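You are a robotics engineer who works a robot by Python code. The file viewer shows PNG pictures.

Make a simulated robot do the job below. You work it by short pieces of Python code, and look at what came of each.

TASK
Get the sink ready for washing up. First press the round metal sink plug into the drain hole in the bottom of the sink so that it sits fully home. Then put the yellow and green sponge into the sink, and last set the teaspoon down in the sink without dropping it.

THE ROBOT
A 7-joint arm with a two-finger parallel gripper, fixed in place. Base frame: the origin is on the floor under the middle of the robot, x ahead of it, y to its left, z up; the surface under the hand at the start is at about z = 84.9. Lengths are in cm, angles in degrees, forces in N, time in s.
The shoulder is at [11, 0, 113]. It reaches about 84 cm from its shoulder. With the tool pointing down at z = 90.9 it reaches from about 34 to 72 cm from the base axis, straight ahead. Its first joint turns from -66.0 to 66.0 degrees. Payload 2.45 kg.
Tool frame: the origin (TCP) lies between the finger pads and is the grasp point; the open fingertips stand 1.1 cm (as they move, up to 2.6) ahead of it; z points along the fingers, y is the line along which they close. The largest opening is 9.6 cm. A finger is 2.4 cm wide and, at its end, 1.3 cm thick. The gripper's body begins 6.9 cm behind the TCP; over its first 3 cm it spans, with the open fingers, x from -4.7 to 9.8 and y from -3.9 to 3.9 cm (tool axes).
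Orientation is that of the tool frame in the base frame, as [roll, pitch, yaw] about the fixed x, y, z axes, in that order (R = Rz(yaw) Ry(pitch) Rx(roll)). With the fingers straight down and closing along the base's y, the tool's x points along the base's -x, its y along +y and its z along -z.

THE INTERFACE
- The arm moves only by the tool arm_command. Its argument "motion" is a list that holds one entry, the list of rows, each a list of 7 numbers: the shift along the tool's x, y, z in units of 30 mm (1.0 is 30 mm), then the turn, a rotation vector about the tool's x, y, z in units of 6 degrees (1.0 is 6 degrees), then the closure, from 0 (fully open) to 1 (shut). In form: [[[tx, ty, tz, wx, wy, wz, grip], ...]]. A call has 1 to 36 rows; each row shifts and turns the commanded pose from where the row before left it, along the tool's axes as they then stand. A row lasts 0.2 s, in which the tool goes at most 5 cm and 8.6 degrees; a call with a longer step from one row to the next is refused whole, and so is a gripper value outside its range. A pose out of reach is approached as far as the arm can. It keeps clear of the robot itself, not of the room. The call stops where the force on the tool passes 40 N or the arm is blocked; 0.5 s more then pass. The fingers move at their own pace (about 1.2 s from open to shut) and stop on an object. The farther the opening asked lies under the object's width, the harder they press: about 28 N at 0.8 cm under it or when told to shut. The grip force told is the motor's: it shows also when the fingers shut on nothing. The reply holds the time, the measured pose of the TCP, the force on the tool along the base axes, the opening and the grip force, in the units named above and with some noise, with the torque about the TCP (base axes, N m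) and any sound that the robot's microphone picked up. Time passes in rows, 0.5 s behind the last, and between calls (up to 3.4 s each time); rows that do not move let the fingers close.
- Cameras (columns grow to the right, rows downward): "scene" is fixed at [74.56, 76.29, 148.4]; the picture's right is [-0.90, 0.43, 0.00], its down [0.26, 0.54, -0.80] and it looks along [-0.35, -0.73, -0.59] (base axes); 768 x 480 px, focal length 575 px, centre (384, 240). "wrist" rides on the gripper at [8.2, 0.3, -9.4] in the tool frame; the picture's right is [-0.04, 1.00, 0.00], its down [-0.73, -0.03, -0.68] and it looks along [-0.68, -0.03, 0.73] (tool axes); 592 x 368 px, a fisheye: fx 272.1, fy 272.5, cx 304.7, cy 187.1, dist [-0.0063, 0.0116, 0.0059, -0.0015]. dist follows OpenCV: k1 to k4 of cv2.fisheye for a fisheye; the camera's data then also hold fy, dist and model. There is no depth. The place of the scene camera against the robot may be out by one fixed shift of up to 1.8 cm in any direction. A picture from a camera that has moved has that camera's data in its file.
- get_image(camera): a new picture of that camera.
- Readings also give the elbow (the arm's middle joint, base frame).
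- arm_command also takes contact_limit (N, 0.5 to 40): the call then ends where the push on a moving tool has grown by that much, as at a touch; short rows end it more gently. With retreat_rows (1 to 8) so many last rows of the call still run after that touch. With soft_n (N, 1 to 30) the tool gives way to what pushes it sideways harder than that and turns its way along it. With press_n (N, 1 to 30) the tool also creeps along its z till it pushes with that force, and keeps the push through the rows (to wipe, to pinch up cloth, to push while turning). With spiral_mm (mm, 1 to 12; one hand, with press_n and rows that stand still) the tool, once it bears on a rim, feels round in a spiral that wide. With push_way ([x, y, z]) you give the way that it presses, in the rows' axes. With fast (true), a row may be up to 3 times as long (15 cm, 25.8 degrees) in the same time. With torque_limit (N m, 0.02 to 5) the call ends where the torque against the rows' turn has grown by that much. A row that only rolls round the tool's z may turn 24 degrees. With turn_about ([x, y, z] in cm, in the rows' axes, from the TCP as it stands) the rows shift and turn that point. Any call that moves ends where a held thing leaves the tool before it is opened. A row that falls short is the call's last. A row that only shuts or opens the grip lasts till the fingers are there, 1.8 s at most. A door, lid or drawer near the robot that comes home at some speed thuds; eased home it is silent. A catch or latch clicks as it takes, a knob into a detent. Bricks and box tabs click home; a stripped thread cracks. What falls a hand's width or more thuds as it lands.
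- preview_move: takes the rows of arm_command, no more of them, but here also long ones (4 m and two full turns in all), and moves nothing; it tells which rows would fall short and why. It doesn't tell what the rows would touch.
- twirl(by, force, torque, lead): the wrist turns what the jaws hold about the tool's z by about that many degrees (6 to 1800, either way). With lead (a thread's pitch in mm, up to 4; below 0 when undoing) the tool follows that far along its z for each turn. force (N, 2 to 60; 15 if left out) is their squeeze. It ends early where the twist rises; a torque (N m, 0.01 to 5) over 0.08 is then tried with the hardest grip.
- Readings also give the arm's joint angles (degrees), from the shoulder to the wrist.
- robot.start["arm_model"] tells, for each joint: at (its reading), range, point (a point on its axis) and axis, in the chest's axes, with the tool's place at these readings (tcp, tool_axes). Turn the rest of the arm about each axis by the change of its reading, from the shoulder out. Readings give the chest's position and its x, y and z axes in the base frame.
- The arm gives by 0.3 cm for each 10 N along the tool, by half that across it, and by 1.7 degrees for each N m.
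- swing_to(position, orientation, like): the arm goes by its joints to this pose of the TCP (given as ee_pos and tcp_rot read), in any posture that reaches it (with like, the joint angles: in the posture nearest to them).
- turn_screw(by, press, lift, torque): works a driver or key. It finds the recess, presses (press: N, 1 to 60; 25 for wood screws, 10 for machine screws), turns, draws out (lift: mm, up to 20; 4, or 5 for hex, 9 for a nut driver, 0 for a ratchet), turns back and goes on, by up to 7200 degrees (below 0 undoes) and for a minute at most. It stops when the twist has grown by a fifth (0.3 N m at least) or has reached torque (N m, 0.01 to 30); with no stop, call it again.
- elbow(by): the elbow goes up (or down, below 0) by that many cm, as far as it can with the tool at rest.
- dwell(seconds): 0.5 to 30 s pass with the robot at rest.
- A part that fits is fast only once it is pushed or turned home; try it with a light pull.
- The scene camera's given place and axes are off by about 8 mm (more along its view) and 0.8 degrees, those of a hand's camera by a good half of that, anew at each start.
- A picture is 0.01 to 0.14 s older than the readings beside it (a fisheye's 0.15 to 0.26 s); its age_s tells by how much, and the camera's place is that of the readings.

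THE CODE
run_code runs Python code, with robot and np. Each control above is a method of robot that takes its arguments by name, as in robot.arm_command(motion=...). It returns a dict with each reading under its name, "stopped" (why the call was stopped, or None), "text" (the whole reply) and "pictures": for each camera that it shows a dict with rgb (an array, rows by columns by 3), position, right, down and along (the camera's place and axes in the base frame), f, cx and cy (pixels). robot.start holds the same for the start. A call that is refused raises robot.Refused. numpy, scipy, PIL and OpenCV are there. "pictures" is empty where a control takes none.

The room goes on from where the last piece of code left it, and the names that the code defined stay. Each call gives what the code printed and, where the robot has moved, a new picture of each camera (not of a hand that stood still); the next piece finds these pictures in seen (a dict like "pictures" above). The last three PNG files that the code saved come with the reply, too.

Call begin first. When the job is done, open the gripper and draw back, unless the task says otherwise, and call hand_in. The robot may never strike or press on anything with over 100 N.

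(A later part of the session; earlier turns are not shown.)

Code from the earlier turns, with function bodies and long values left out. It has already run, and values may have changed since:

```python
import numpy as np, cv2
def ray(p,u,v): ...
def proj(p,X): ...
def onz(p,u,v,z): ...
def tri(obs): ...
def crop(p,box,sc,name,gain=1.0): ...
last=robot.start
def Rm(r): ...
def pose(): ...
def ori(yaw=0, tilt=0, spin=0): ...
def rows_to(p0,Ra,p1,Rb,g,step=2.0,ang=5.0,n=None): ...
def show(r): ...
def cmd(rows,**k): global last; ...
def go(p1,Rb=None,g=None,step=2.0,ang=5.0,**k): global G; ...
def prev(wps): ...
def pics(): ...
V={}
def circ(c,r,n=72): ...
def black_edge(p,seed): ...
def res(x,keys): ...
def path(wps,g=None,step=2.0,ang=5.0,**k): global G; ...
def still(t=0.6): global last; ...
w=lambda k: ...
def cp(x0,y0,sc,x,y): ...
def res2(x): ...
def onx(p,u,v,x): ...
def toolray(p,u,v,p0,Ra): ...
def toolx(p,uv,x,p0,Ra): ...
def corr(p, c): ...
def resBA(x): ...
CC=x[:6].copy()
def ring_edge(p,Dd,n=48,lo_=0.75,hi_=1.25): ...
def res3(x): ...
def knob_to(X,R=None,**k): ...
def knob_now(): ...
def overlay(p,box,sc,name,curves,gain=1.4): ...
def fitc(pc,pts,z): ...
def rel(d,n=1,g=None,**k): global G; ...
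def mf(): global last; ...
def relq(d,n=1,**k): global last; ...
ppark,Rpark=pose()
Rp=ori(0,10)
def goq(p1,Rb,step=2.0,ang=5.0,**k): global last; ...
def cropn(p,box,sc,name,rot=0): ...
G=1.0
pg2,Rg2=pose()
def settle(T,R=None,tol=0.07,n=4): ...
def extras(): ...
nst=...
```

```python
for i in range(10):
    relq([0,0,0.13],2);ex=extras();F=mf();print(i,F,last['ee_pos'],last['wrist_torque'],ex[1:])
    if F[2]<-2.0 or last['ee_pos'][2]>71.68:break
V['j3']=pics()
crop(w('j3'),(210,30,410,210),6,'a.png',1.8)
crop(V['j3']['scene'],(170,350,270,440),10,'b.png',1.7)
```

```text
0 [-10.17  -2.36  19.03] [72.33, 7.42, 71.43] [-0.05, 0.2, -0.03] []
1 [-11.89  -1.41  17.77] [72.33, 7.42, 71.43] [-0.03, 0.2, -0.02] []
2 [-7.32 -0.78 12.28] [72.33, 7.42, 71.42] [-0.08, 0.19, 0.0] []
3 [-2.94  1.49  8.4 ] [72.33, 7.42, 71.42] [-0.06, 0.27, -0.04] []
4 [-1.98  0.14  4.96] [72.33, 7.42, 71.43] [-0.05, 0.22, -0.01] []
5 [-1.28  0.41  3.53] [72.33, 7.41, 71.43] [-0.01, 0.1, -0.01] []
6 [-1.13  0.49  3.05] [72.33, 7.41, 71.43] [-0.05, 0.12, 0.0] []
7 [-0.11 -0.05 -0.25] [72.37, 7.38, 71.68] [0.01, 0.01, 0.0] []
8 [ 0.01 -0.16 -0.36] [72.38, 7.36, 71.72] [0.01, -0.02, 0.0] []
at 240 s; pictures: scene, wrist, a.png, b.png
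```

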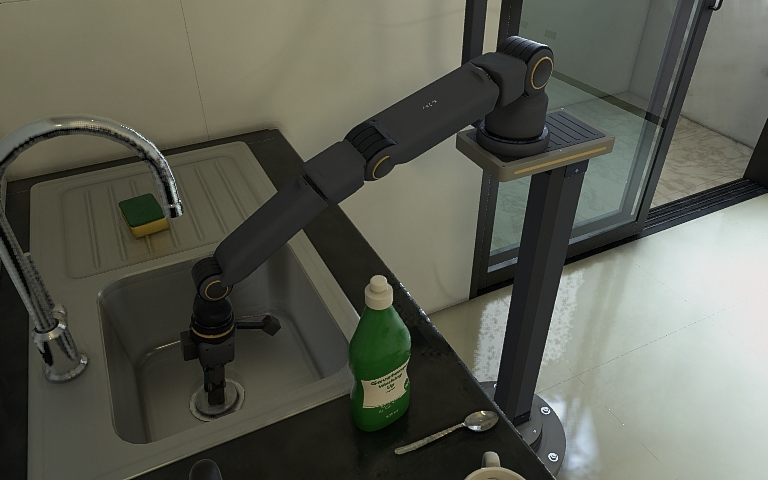

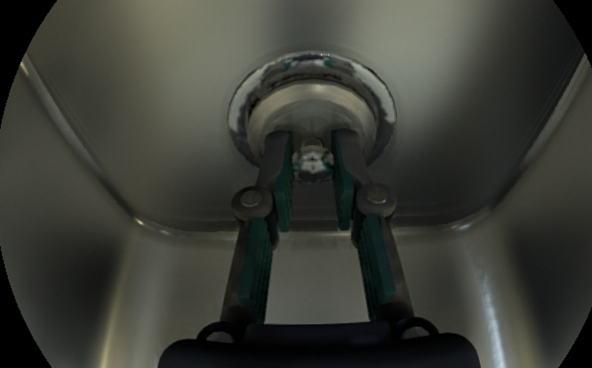

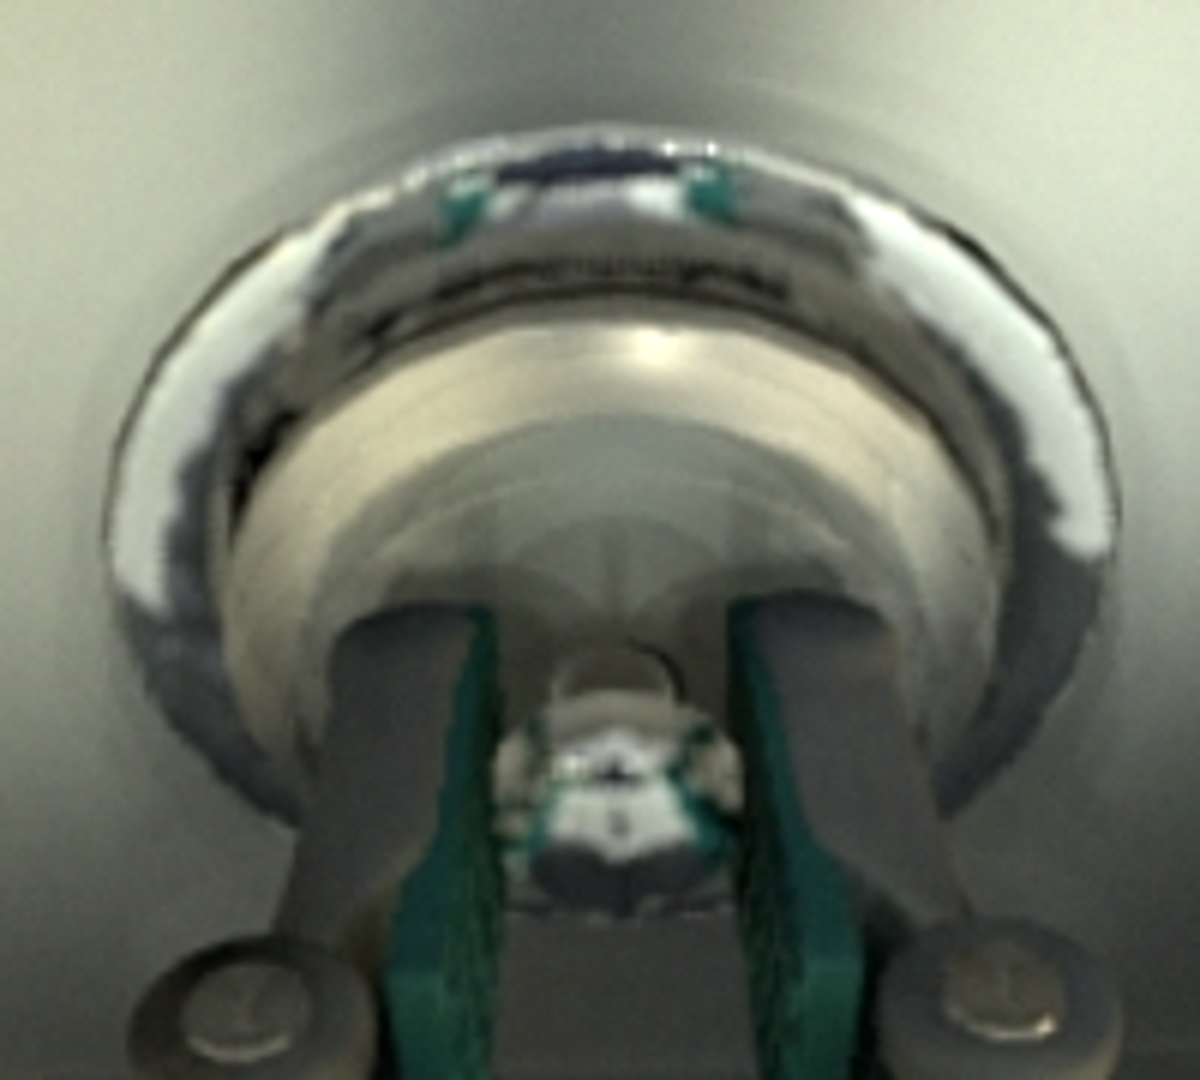

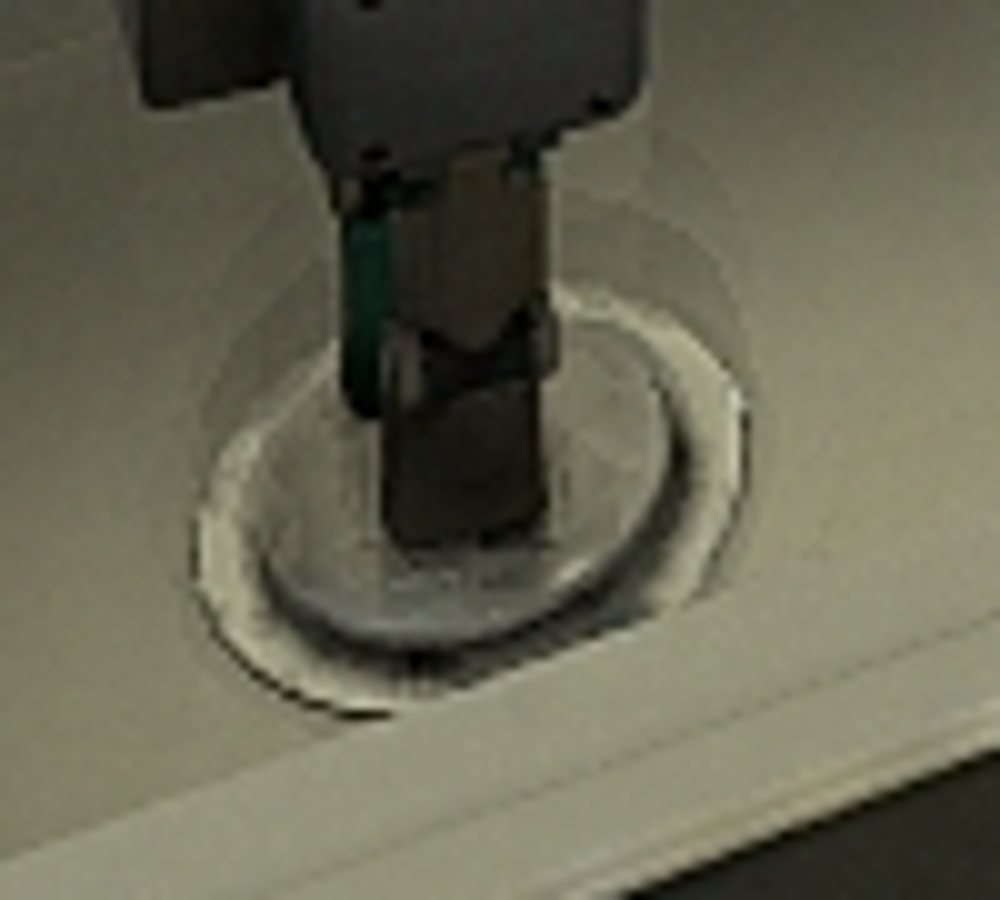

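```python
settle([72.19,7.40,71.72],tol=0.05)
relq([0,0,-0.6],8,contact_limit=2.5);print(mf(),last['ee_pos'])
dv=np.array([-0.04,-0.008,-0.15]);nst=0
for i in range(9):
    relq(dv,2);F=mf();nst+=1;print(i,F,last['ee_pos'])
    if np.linalg.norm(F)>19:break
for i in range(nst):
    relq(-dv,2);F=mf();print('up',F,last['ee_pos'])
    if F[2]<3.5:break
V['j4']=pics()
crop(w('j4'),(210,30,410,210),6,'a.png',1.8)
crop(V['j4']['scene'],(170,350,270,440),10,'b.png',1.7)
```

```text
at [72.04, 7.46, 71.65] [-180.0, 9.5, -179.7]
[ 0.12 -0.28  0.12] [72.15, 7.4, 71.58]
0 [-0.36 -0.39  4.37] [72.16, 7.41, 71.57]
1 [1.54 0.66 5.07] [72.15, 7.41, 71.58]
2 [1.08 0.18 8.38] [72.17, 7.41, 71.55]
3 [ 1.89 -0.85 10.34] [72.16, 7.41, 71.55]
4 [ 1.56 -0.98 12.54] [72.17, 7.41, 71.55]
5 [-0.57 -1.1  15.34] [72.17, 7.41, 71.55]
6 [-0.74 -2.58 19.02] [72.16, 7.41, 71.55]
up [-3.97 -1.68 18.08] [72.16, 7.41, 71.55]
up [-2.32 -1.31 15.99] [72.16, 7.41, 71.55]
up [ 1.09 -0.79 10.44] [72.16, 7.41, 71.55]
up [ 2.07 -0.52  8.62] [72.16, 7.41, 71.55]
up [-1.39 -1.85  6.06] [72.16, 7.41, 71.55]
up [ 1.87 -1.15  2.23] [72.13, 7.43, 71.55]
at 267 s; pictures: scene, wrist, a.png, b.png
```

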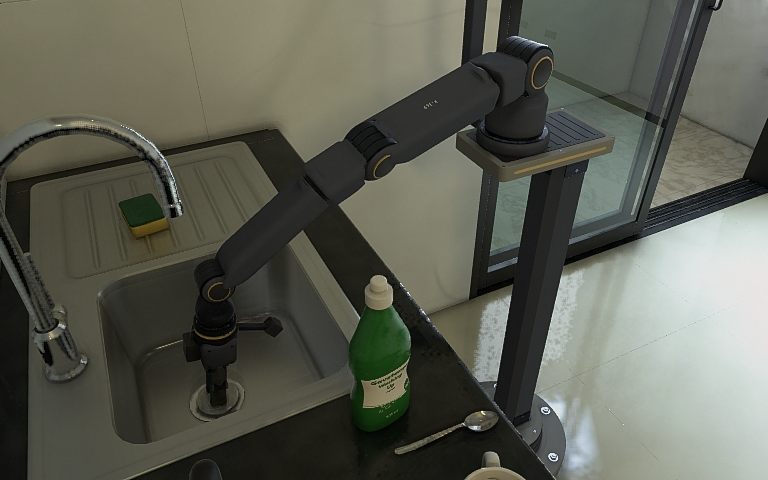

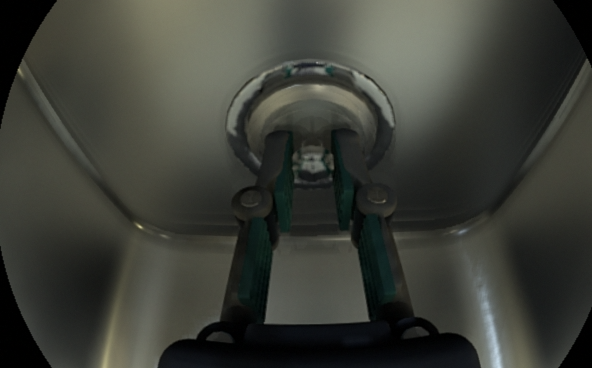

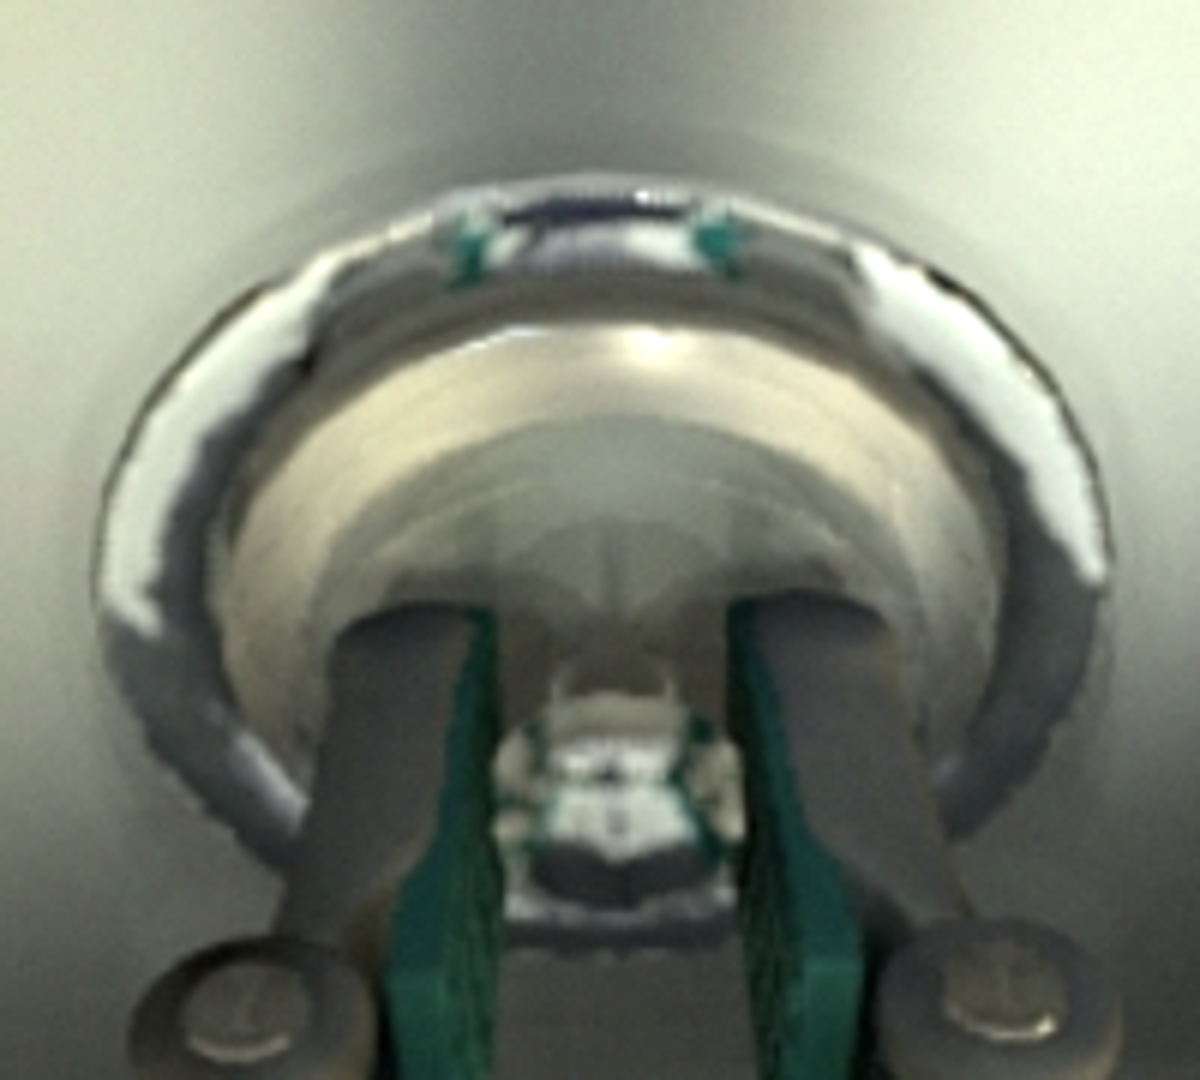

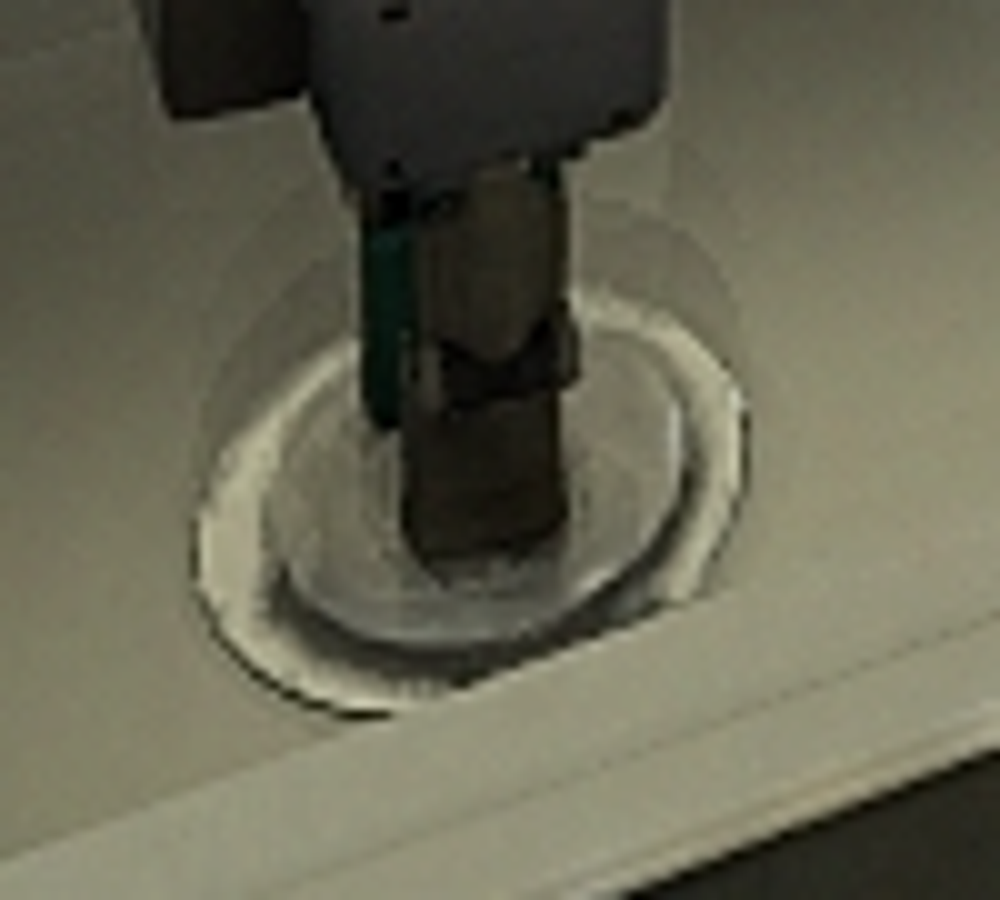

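```python
def near_edge(p):
    # top (near) edge of flange + left/right edges, from gradient
    g=cv2.GaussianBlur(p['rgb'].astype(float).mean(2),(0,0),0.6)
    col=g[45:75,303:318].mean(1);v=45+np.argmin(col)
    a,b,c=col[v-46],col[v-45],col[v-44];v=v+0.5*(a-c)/(a-2*b+c)
    row=g[115:123].mean(0);l=218+np.argmin(row[218:232]);r=391+np.argmin(row[391:402])
    return round(v,1),l,r
for k in['i4','i7','i8','j2','j4']:print(k,near_edge(w(k)))
for i in range(5):
    relq([0.09,0,0],2);F=mf();P=pics();ne=near_edge(P['wrist']);print(F,last['ee_pos'],ne)
    if ne[0]<near_edge(w('j2'))[0]+0.5:break
V['j5']=P
crop(w('j5'),(210,30,410,210),6,'a.png',1.8)
crop(V['j5']['scene'],(170,350,270,440),10,'b.png',1.7)
```

```text
i4 (np.float64(57.4), np.int64(225), np.int64(395))
i7 (np.float64(61.6), np.int64(225), np.int64(394))
i8 (np.float64(61.8), np.int64(226), np.int64(396))
j2 (np.float64(62.2), np.int64(226), np.int64(396))
j4 (np.float64(64.8), np.int64(226), np.int64(394))
[-1.64 -0.62  5.33] [72.13, 7.43, 71.55] (np.float64(64.8), np.int64(226), np.int64(394))
[-4.42  0.12  6.79] [72.14, 7.43, 71.55] (np.float64(64.8), np.int64(226), np.int64(394))
[-2.03 -0.34  6.46] [72.27, 7.51, 71.44] (np.float64(62.4), np.int64(224), np.int64(394))
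at 271 s; pictures: scene, wrist, a.png, b.png
```

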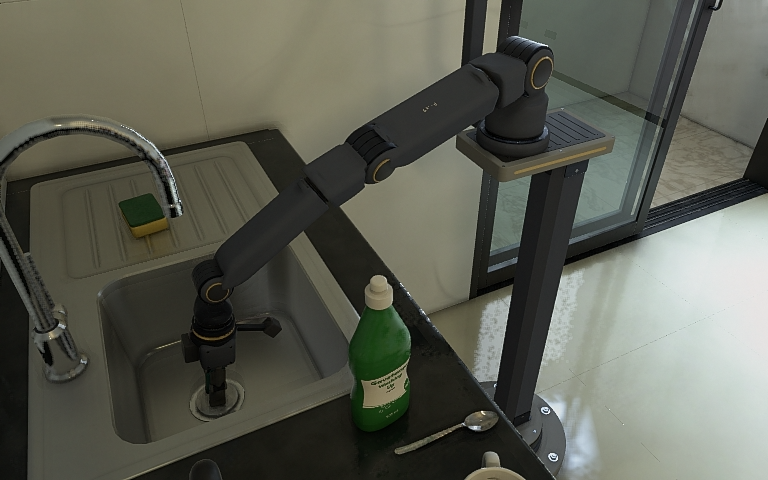

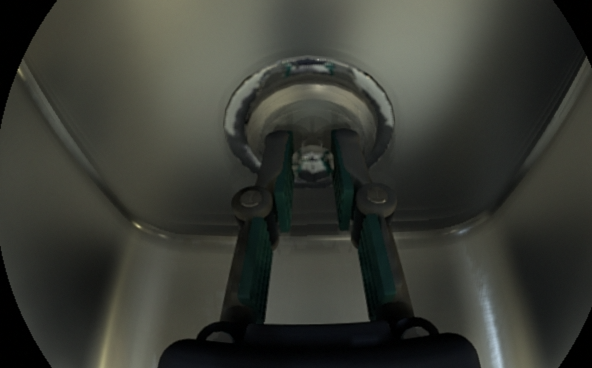

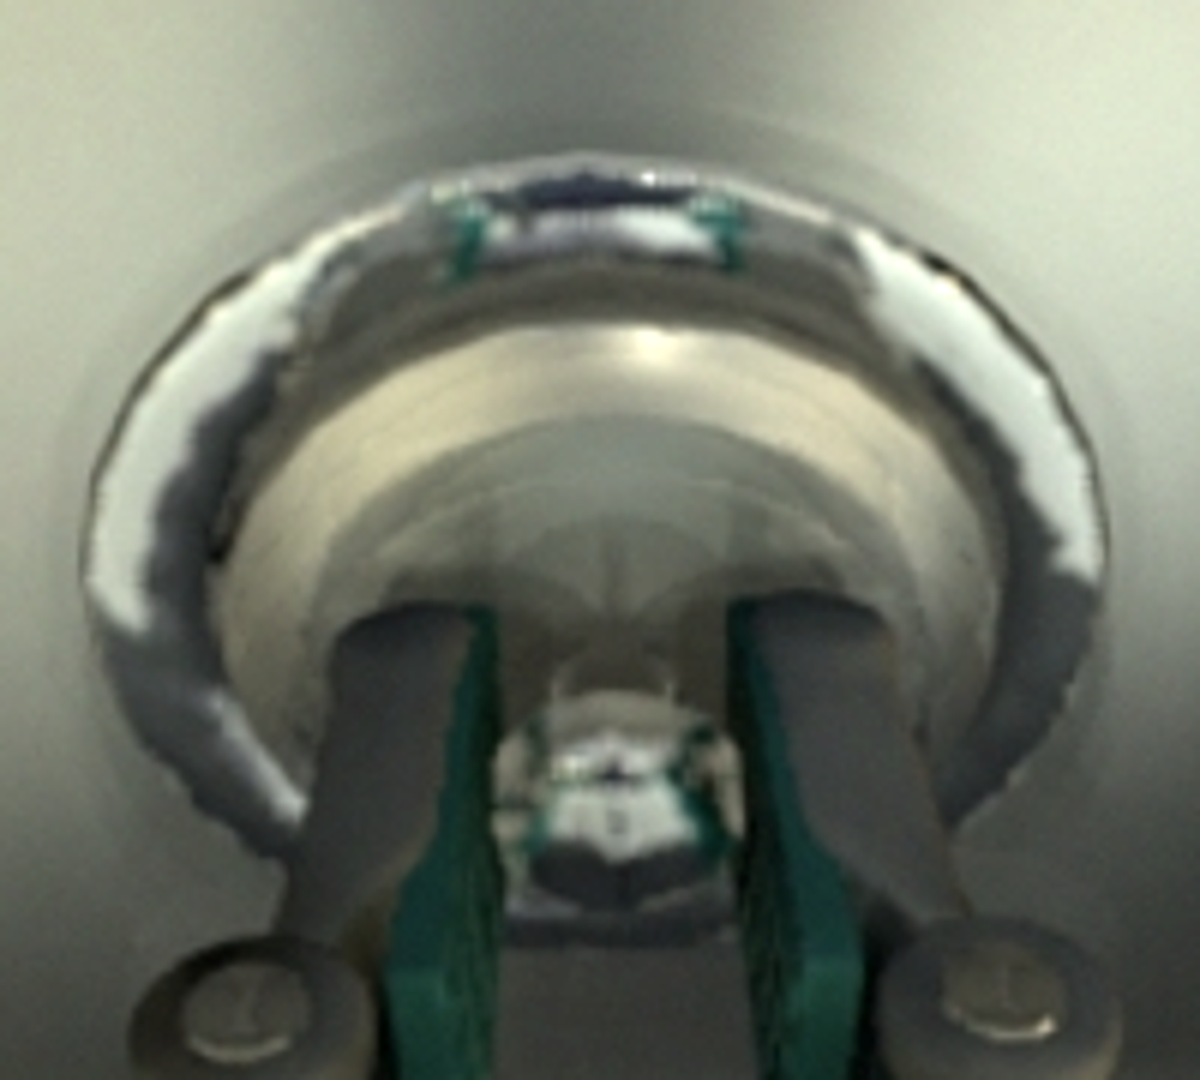

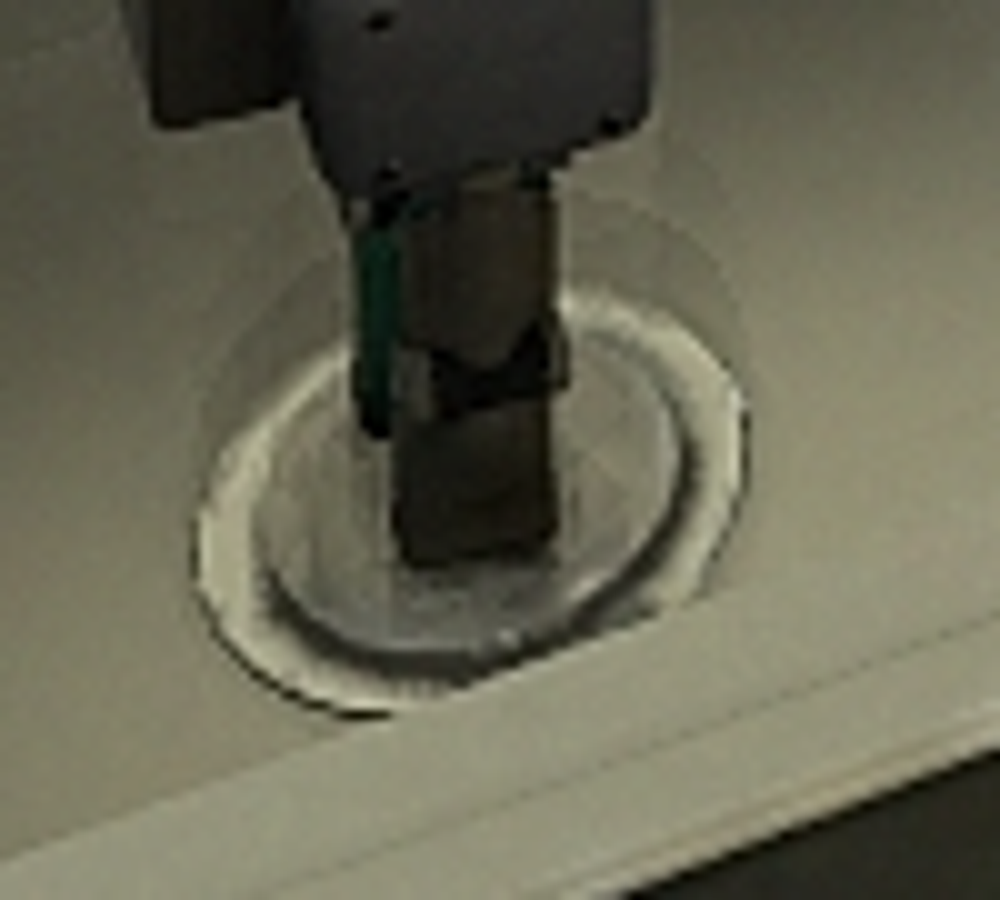

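```python
for i in range(4):
    relq([0.0,-0.06,0.06],2);F=mf();P=pics();ne=near_edge(P['wrist']);print(F,last['ee_pos'],ne)
    if ne[1]+ne[2]>=621 or F[2]<1.5:break
G=1-4.5/9.6;cmd([[0,0,0,0,0,0,G]])
relq([-0.3,0,2.0],5);relq([-0.4,0,2.0],3);still()
V['r1']=pics()
crop(w('r1'),(210,20,410,200),6,'a.png',1.8)
crop(V['r1']['scene'],(170,350,270,440),10,'b.png',1.7)
```

```text
[-0.04  1.39  3.86] [72.26, 7.5, 71.44] (np.float64(62.3), np.int64(224), np.int64(394))
[-0.03  2.76  3.21] [72.19, 7.46, 71.42] (np.float64(62.2), np.int64(225), np.int64(395))
[-0.5  -0.42  0.6 ] [72.23, 7.37, 71.42] (np.float64(63.9), np.int64(229), np.int64(398))
pos [72.27, 7.2, 71.27] rot [179.9, 9.4, -179.6] F [0.1, 0.3, 0.3] T [-0.03, -0.02, 0.02] w 4.52 ff 0.0 stop None
   q [-11.7, 96.8, -19.4, 27.4, 22.9, 48.1, 0.9] elbow [42.16, 5.53, 106.59]
    ['mean force: [-0.63, 0.7, 1.38]', "joints allow a turn about the tool's z of: [180.0, -180.0]", 'stops so far: 1, the hardest at 42 N']
pos [71.64, 7.12, 75.49] rot [179.9, 9.4, -179.6] F [-0.3, -0.1, 0.6] T [-0.01, -0.03, -0.03] w 4.52 ff 0.1 stop None
   q [-13.6, 86.0, -18.0, 43.2, 23.2, 43.8, -2.4] elbow [42.76, 6.59, 112.92]
    ['mean force: [-0.12, 0.1, -0.04]', 'stops so far: 1, the hardest at 42 N']
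at 280 s; pictures: scene, wrist, a.png, b.png
```

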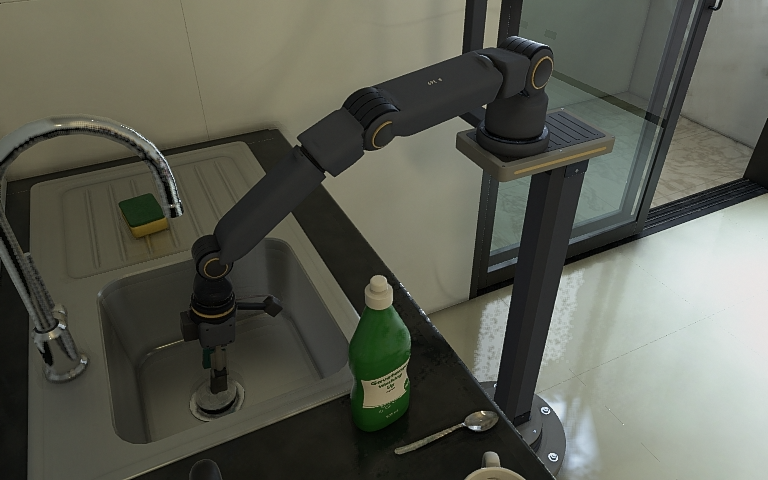

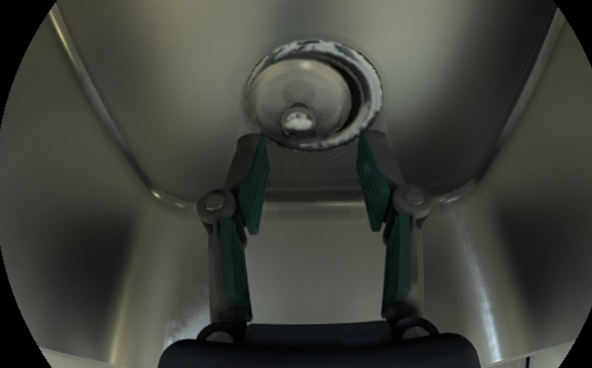

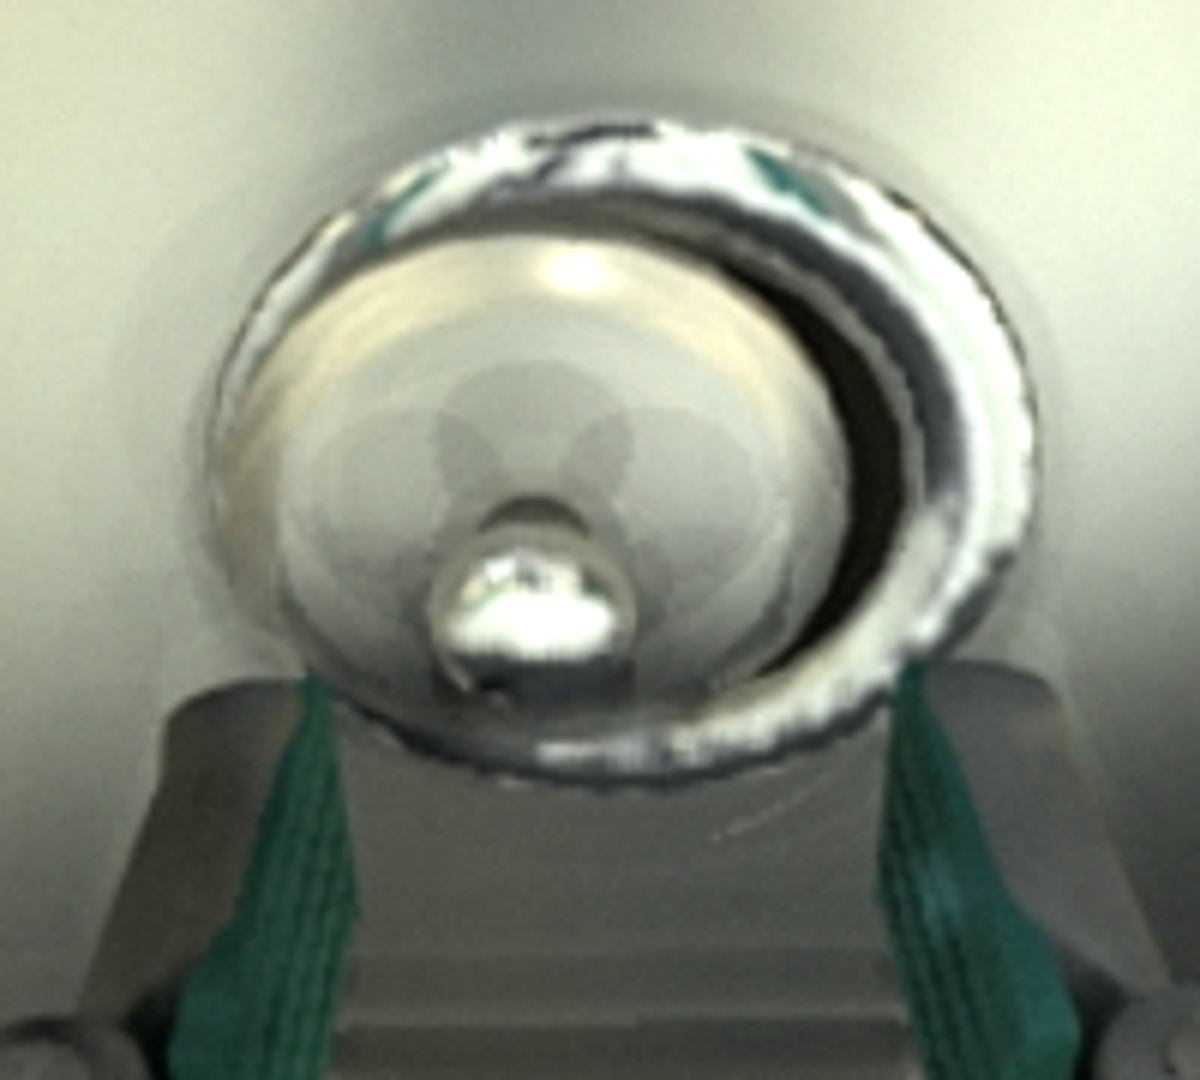

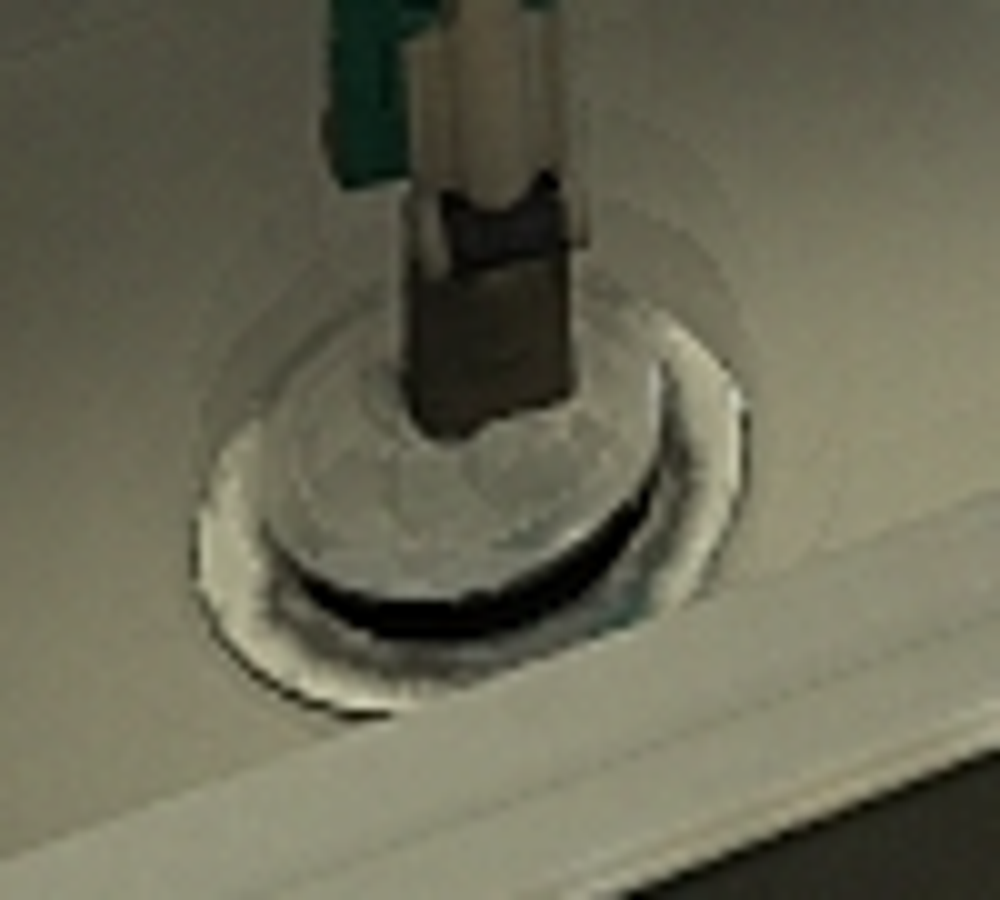

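```python
pc=corr(w('r1'),CC)
Kn=onz(pc,*cp(210,20,6,533,615),70.3);print('knob',Kn)
print('plug',fitc(pc,[cp(210,20,6,*q) for q in[(850,490),(530,233),(215,480),(310,305),(760,305),(790,650)]],68.55))
print('flange',fitc(pc,[cp(210,20,6,*q) for q in[(205,470),(1042,450),(620,108),(620,793),(330,215),(910,200),(950,660),(400,745)]],68.1))
Rq=ori(0,10)
T=Kn-Rq[:,2]*1.55;T[2]=71.88;print(T)
goq(T-Rq[:,2]*2.0,Rq,step=0.6,contact_limit=3)
goq(T,Rq,step=0.3,contact_limit=2.5)
settle(T,tol=0.08,n=2)
V['r2']=pics()
crop(w('r2'),(210,30,410,210),6,'a.png',1.8)
```

```text
knob [72.45  6.53 70.3 ]
plug (array([72.51,  6.52,  3.44]), np.float64(0.023))
flange (array([72.58,  7.53,  4.6 ]), np.float64(0.016))
[72.18  6.53 71.88]
at [72.13, 6.57, 71.92] [-179.8, 9.9, 179.9]
at 286 s; pictures: scene, wrist, a.png
```

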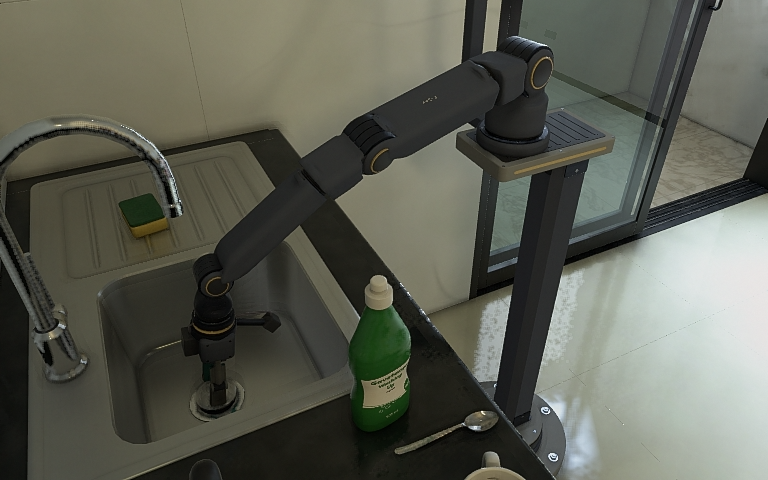

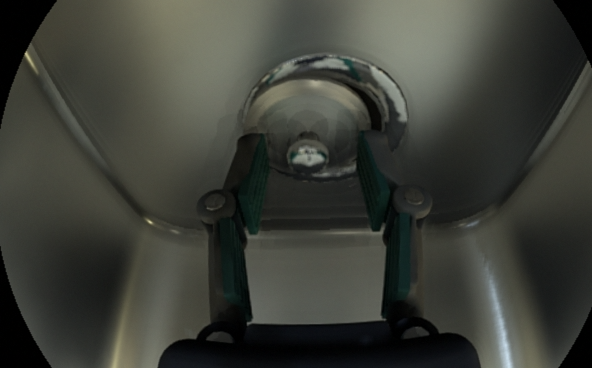

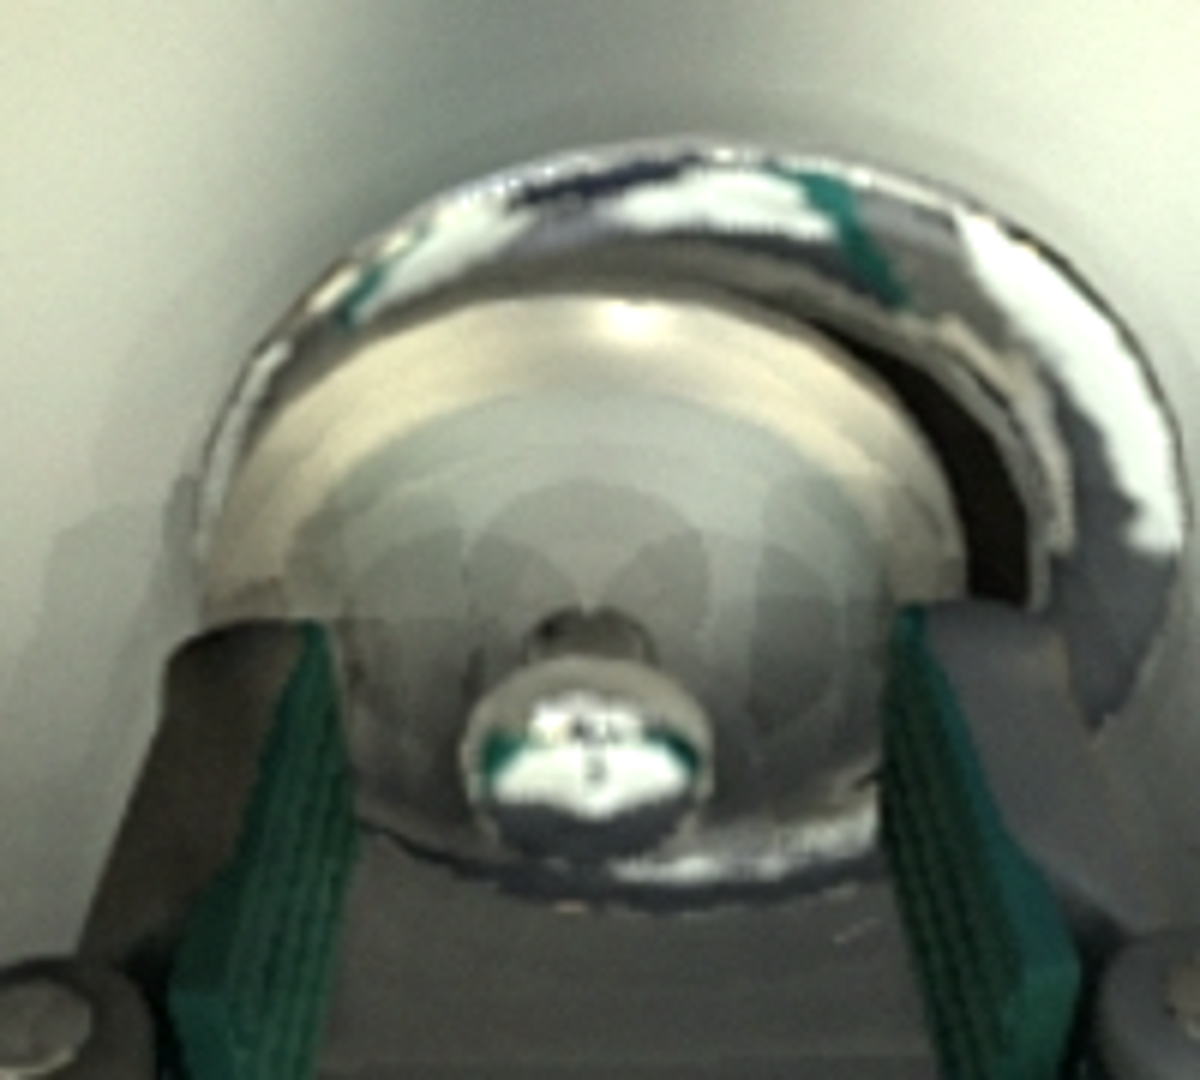

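```python
relq([0.03,-0.12,0],1)
cmd([[0,0,0,0,0,0,1-2.8/9.6]]);cmd([[0,0,0,0,0,0,1-1.7/9.6]])
G=1.0;cmd([[0,0,0,0,0,0,G]])
pg3,_=pose()
relq([0,0,0.5],3);mf()
settle([pg3[0]+0.12,7.43,pg3[2]+0.3],tol=0.06,n=3)
relq([0,0,-0.7],9,contact_limit=2.0);print(mf(),last['ee_pos'])
V['j6']=pics();print(near_edge(w('j6')))
crop(w('j6'),(210,30,410,210),6,'a.png',1.8)
crop(V['j6']['scene'],(170,350,270,440),10,'b.png',1.7)
```

```text
pos [72.22, 6.46, 71.91] rot [179.9, 10.0, 179.9] F [0.3, 0.7, -0.3] T [-0.03, 0.01, 0.01] w 2.84 ff 0.0 stop None
   q [-11.6, 94.1, -18.4, 32.5, 22.8, 45.3, -0.4] elbow [42.29, 5.44, 108.24]
    ['mean force: [0.26, 0.14, -0.28]', "joints allow a turn about the tool's z of: [180.0, -180.0]", 'stops so far: 1, the hardest at 42 N']
pos [72.22, 6.46, 71.92] rot [179.9, 10.0, 179.9] F [0.7, 0.3, 0.1] T [-0.01, 0.0, 0.02] w 2.0 ff 8.3 stop None
   q [-11.6, 94.1, -18.4, 32.5, 22.8, 45.3, -0.4] elbow [42.29, 5.44, 108.24]
    ['mean force: [0.13, -0.18, 0.0]', "joints allow a turn about the tool's z of: [180.0, -180.0]", 'stops so far: 1, the hardest at 42 N']
pos [72.22, 6.46, 71.92] rot [179.9, 10.0, 179.9] F [-0.3, -1.4, 0.0] T [0.03, -0.01, -0.01] w 2.0 ff 28.1 stop None
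   q [-11.6, 94.1, -18.4, 32.5, 22.8, 45.3, -0.4] elbow [42.29, 5.44, 108.24]
    ['mean force: [-0.03, -0.15, -0.13]', "joints allow a turn about the tool's z of: [180.0, -180.0]", 'stops so far: 1, the hardest at 42 N']
at [72.24, 7.35, 72.22] [179.9, 10.0, 179.9]
[-0.03 -0.42 -0.1 ] [72.36, 7.29, 71.99]
(np.float64(56.4), np.int64(228), np.int64(396))
at 298 s; pictures: scene, wrist, a.png, b.png
```

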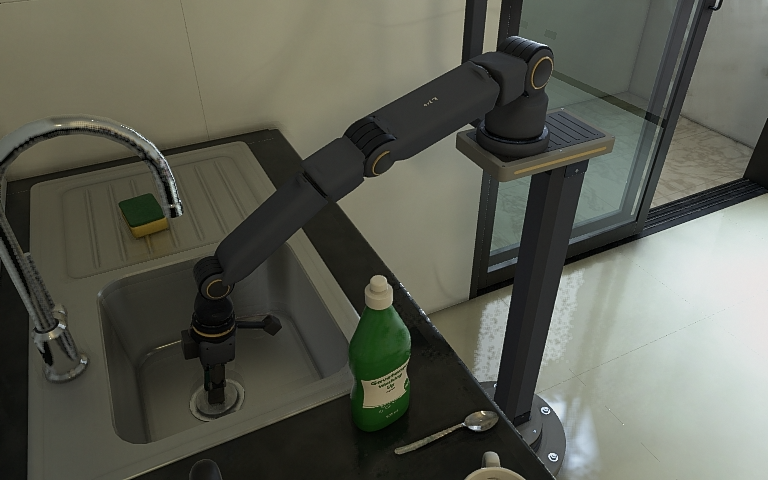

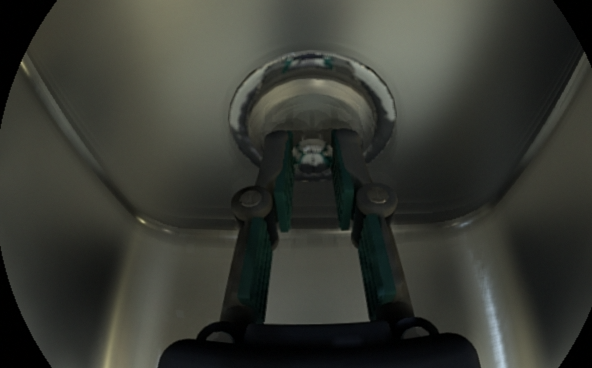

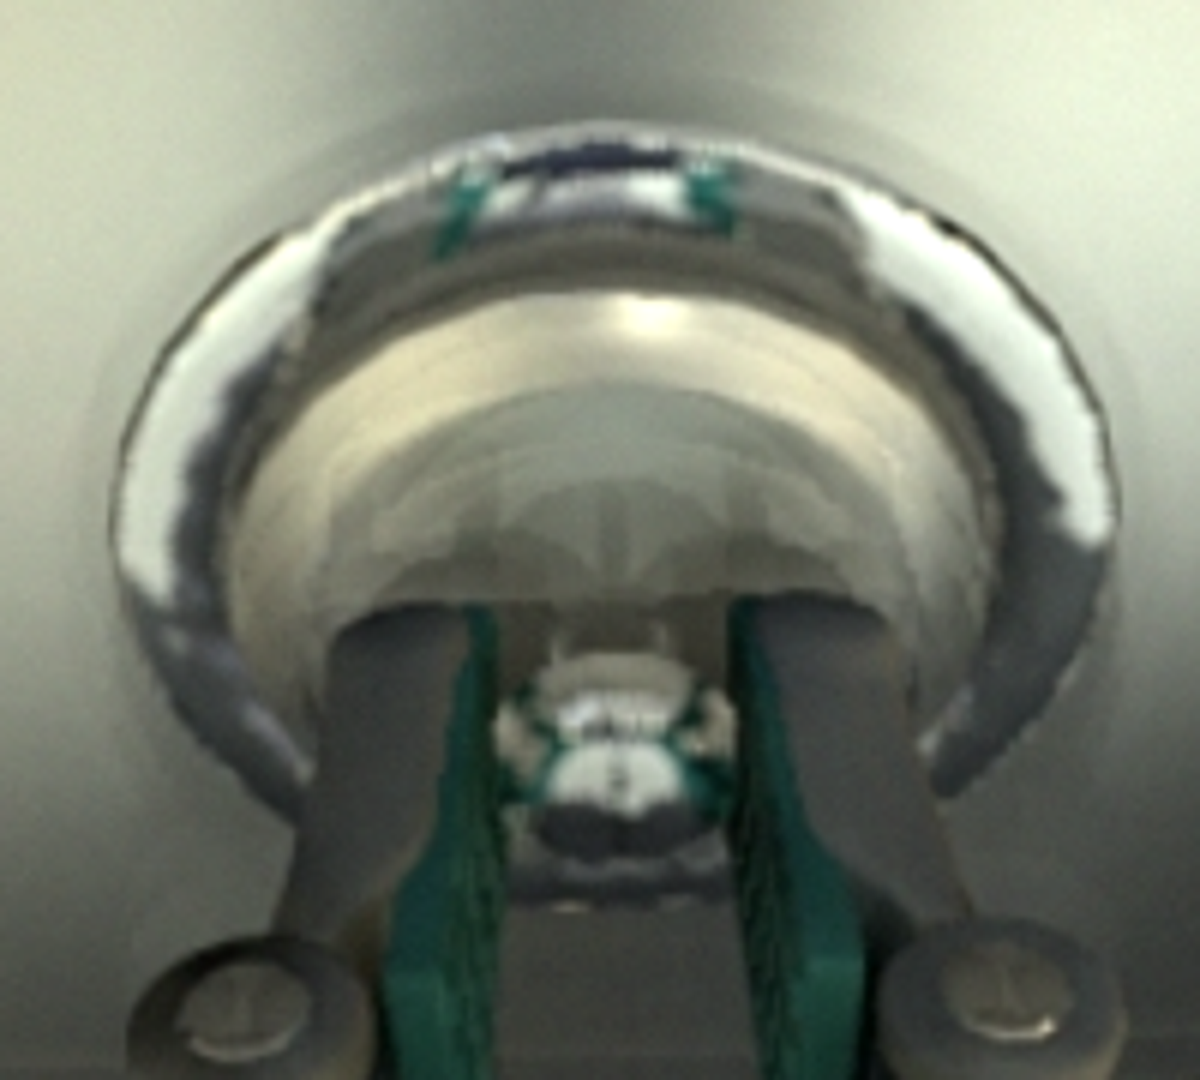

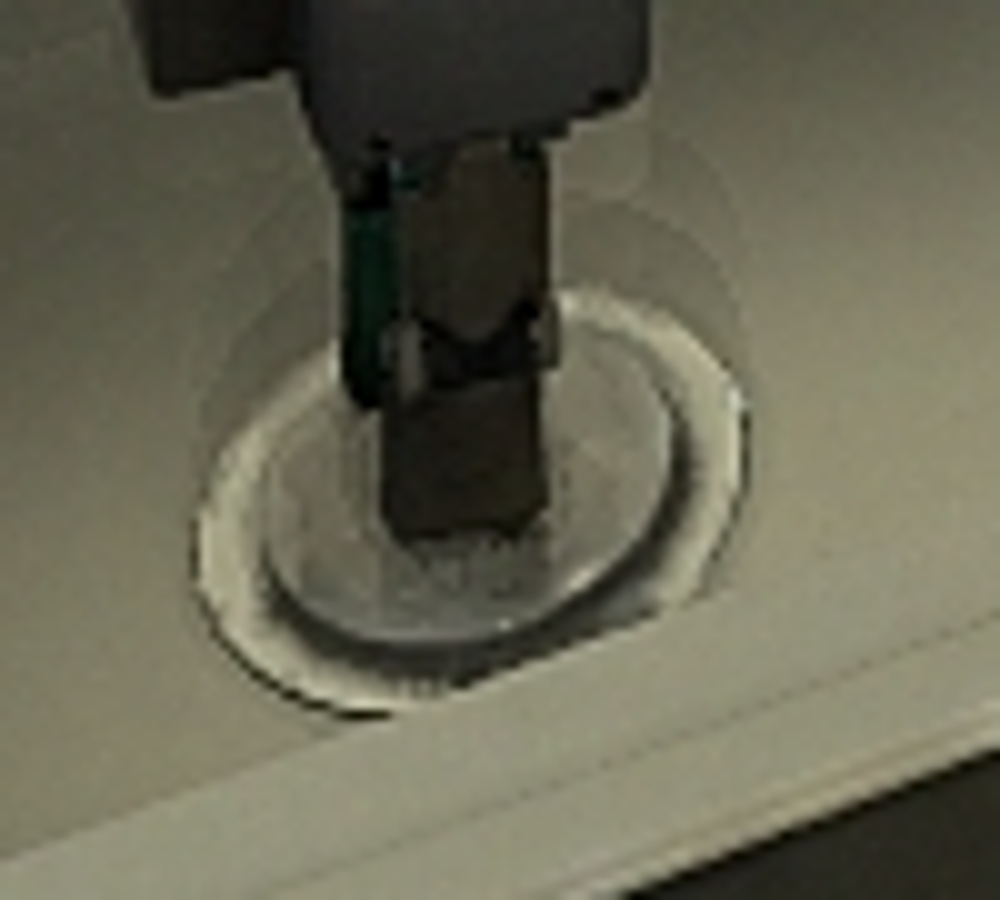

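```python
dv=np.array([-0.035,0.0,-0.15]);nst=0
for i in range(9):
    relq(dv,2);F=mf();nst+=1;print(i,F,last['ee_pos'])
    if np.linalg.norm(F)>15:break
for i in range(nst):
    relq(-dv,2);F=mf();print('up',F,last['ee_pos'])
    if F[2]<1.5:break
print(near_edge(pics()['wrist']))
G=1-3.2/9.6;cmd([[0,0,0,0,0,0,G]])
relq([-0.2,0,1.2],4);relq([-0.5,0,2.8],3);still()
V['r3']=pics()
crop(w('r3'),(210,20,410,200),6,'a.png',1.8)
crop(V['r3']['scene'],(170,350,270,440),10,'b.png',1.7)
```

```text
0 [ 0.11 -0.49  0.  ] [72.22, 7.5, 71.87]
1 [-2.25 -0.23  4.6 ] [72.24, 7.5, 71.86]
2 [-4.83 -0.6   9.08] [72.26, 7.36, 71.89]
3 [-2.17 -0.77  9.58] [72.28, 7.36, 71.89]
4 [-0.84 -1.1  10.99] [72.28, 7.37, 71.89]
5 [-3.28 -1.65 16.11] [72.31, 7.38, 71.88]
up [-1.66 -1.37 11.41] [72.32, 7.46, 71.92]
up [0.97 0.51 8.58] [72.31, 7.45, 71.92]
up [-0.79  1.55  7.19] [72.32, 7.44, 71.93]
up [0.35 0.11 3.55] [72.32, 7.44, 71.93]
up [1.52 0.39 2.81] [72.27, 7.42, 71.93]
up [0.08 0.71 0.74] [72.22, 7.34, 71.99]
(np.float64(56.8), np.int64(229), np.int64(396))
pos [72.22, 7.33, 71.99] rot [179.9, 10.1, -179.9] F [-0.3, -0.6, -1.2] T [-0.02, 0.0, -0.02] w 3.26 ff 0.0 stop None
   q [-12.2, 94.6, -18.4, 31.3, 22.4, 45.9, 0.7] elbow [42.56, 5.93, 107.78]
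    ['mean force: [-0.18, 0.41, 0.73]', "joints allow a turn about the tool's z of: [180.0, -190.0]", 'stops so far: 1, the hardest at 42 N']
pos [71.54, 7.26, 75.8] rot [179.9, 10.1, -179.9] F [-0.3, -1.3, 0.4] T [0.0, 0.02, 0.03] w 3.25 ff 0.0 stop None
   q [-13.9, 84.7, -17.2, 45.4, 22.5, 42.2, -1.9] elbow [42.72, 6.84, 113.29]
    ['mean force: [-0.01, 0.22, -0.1]', 'stops so far: 1, the hardest at 42 N']
at 318 s; pictures: scene, wrist, a.png, b.png
```

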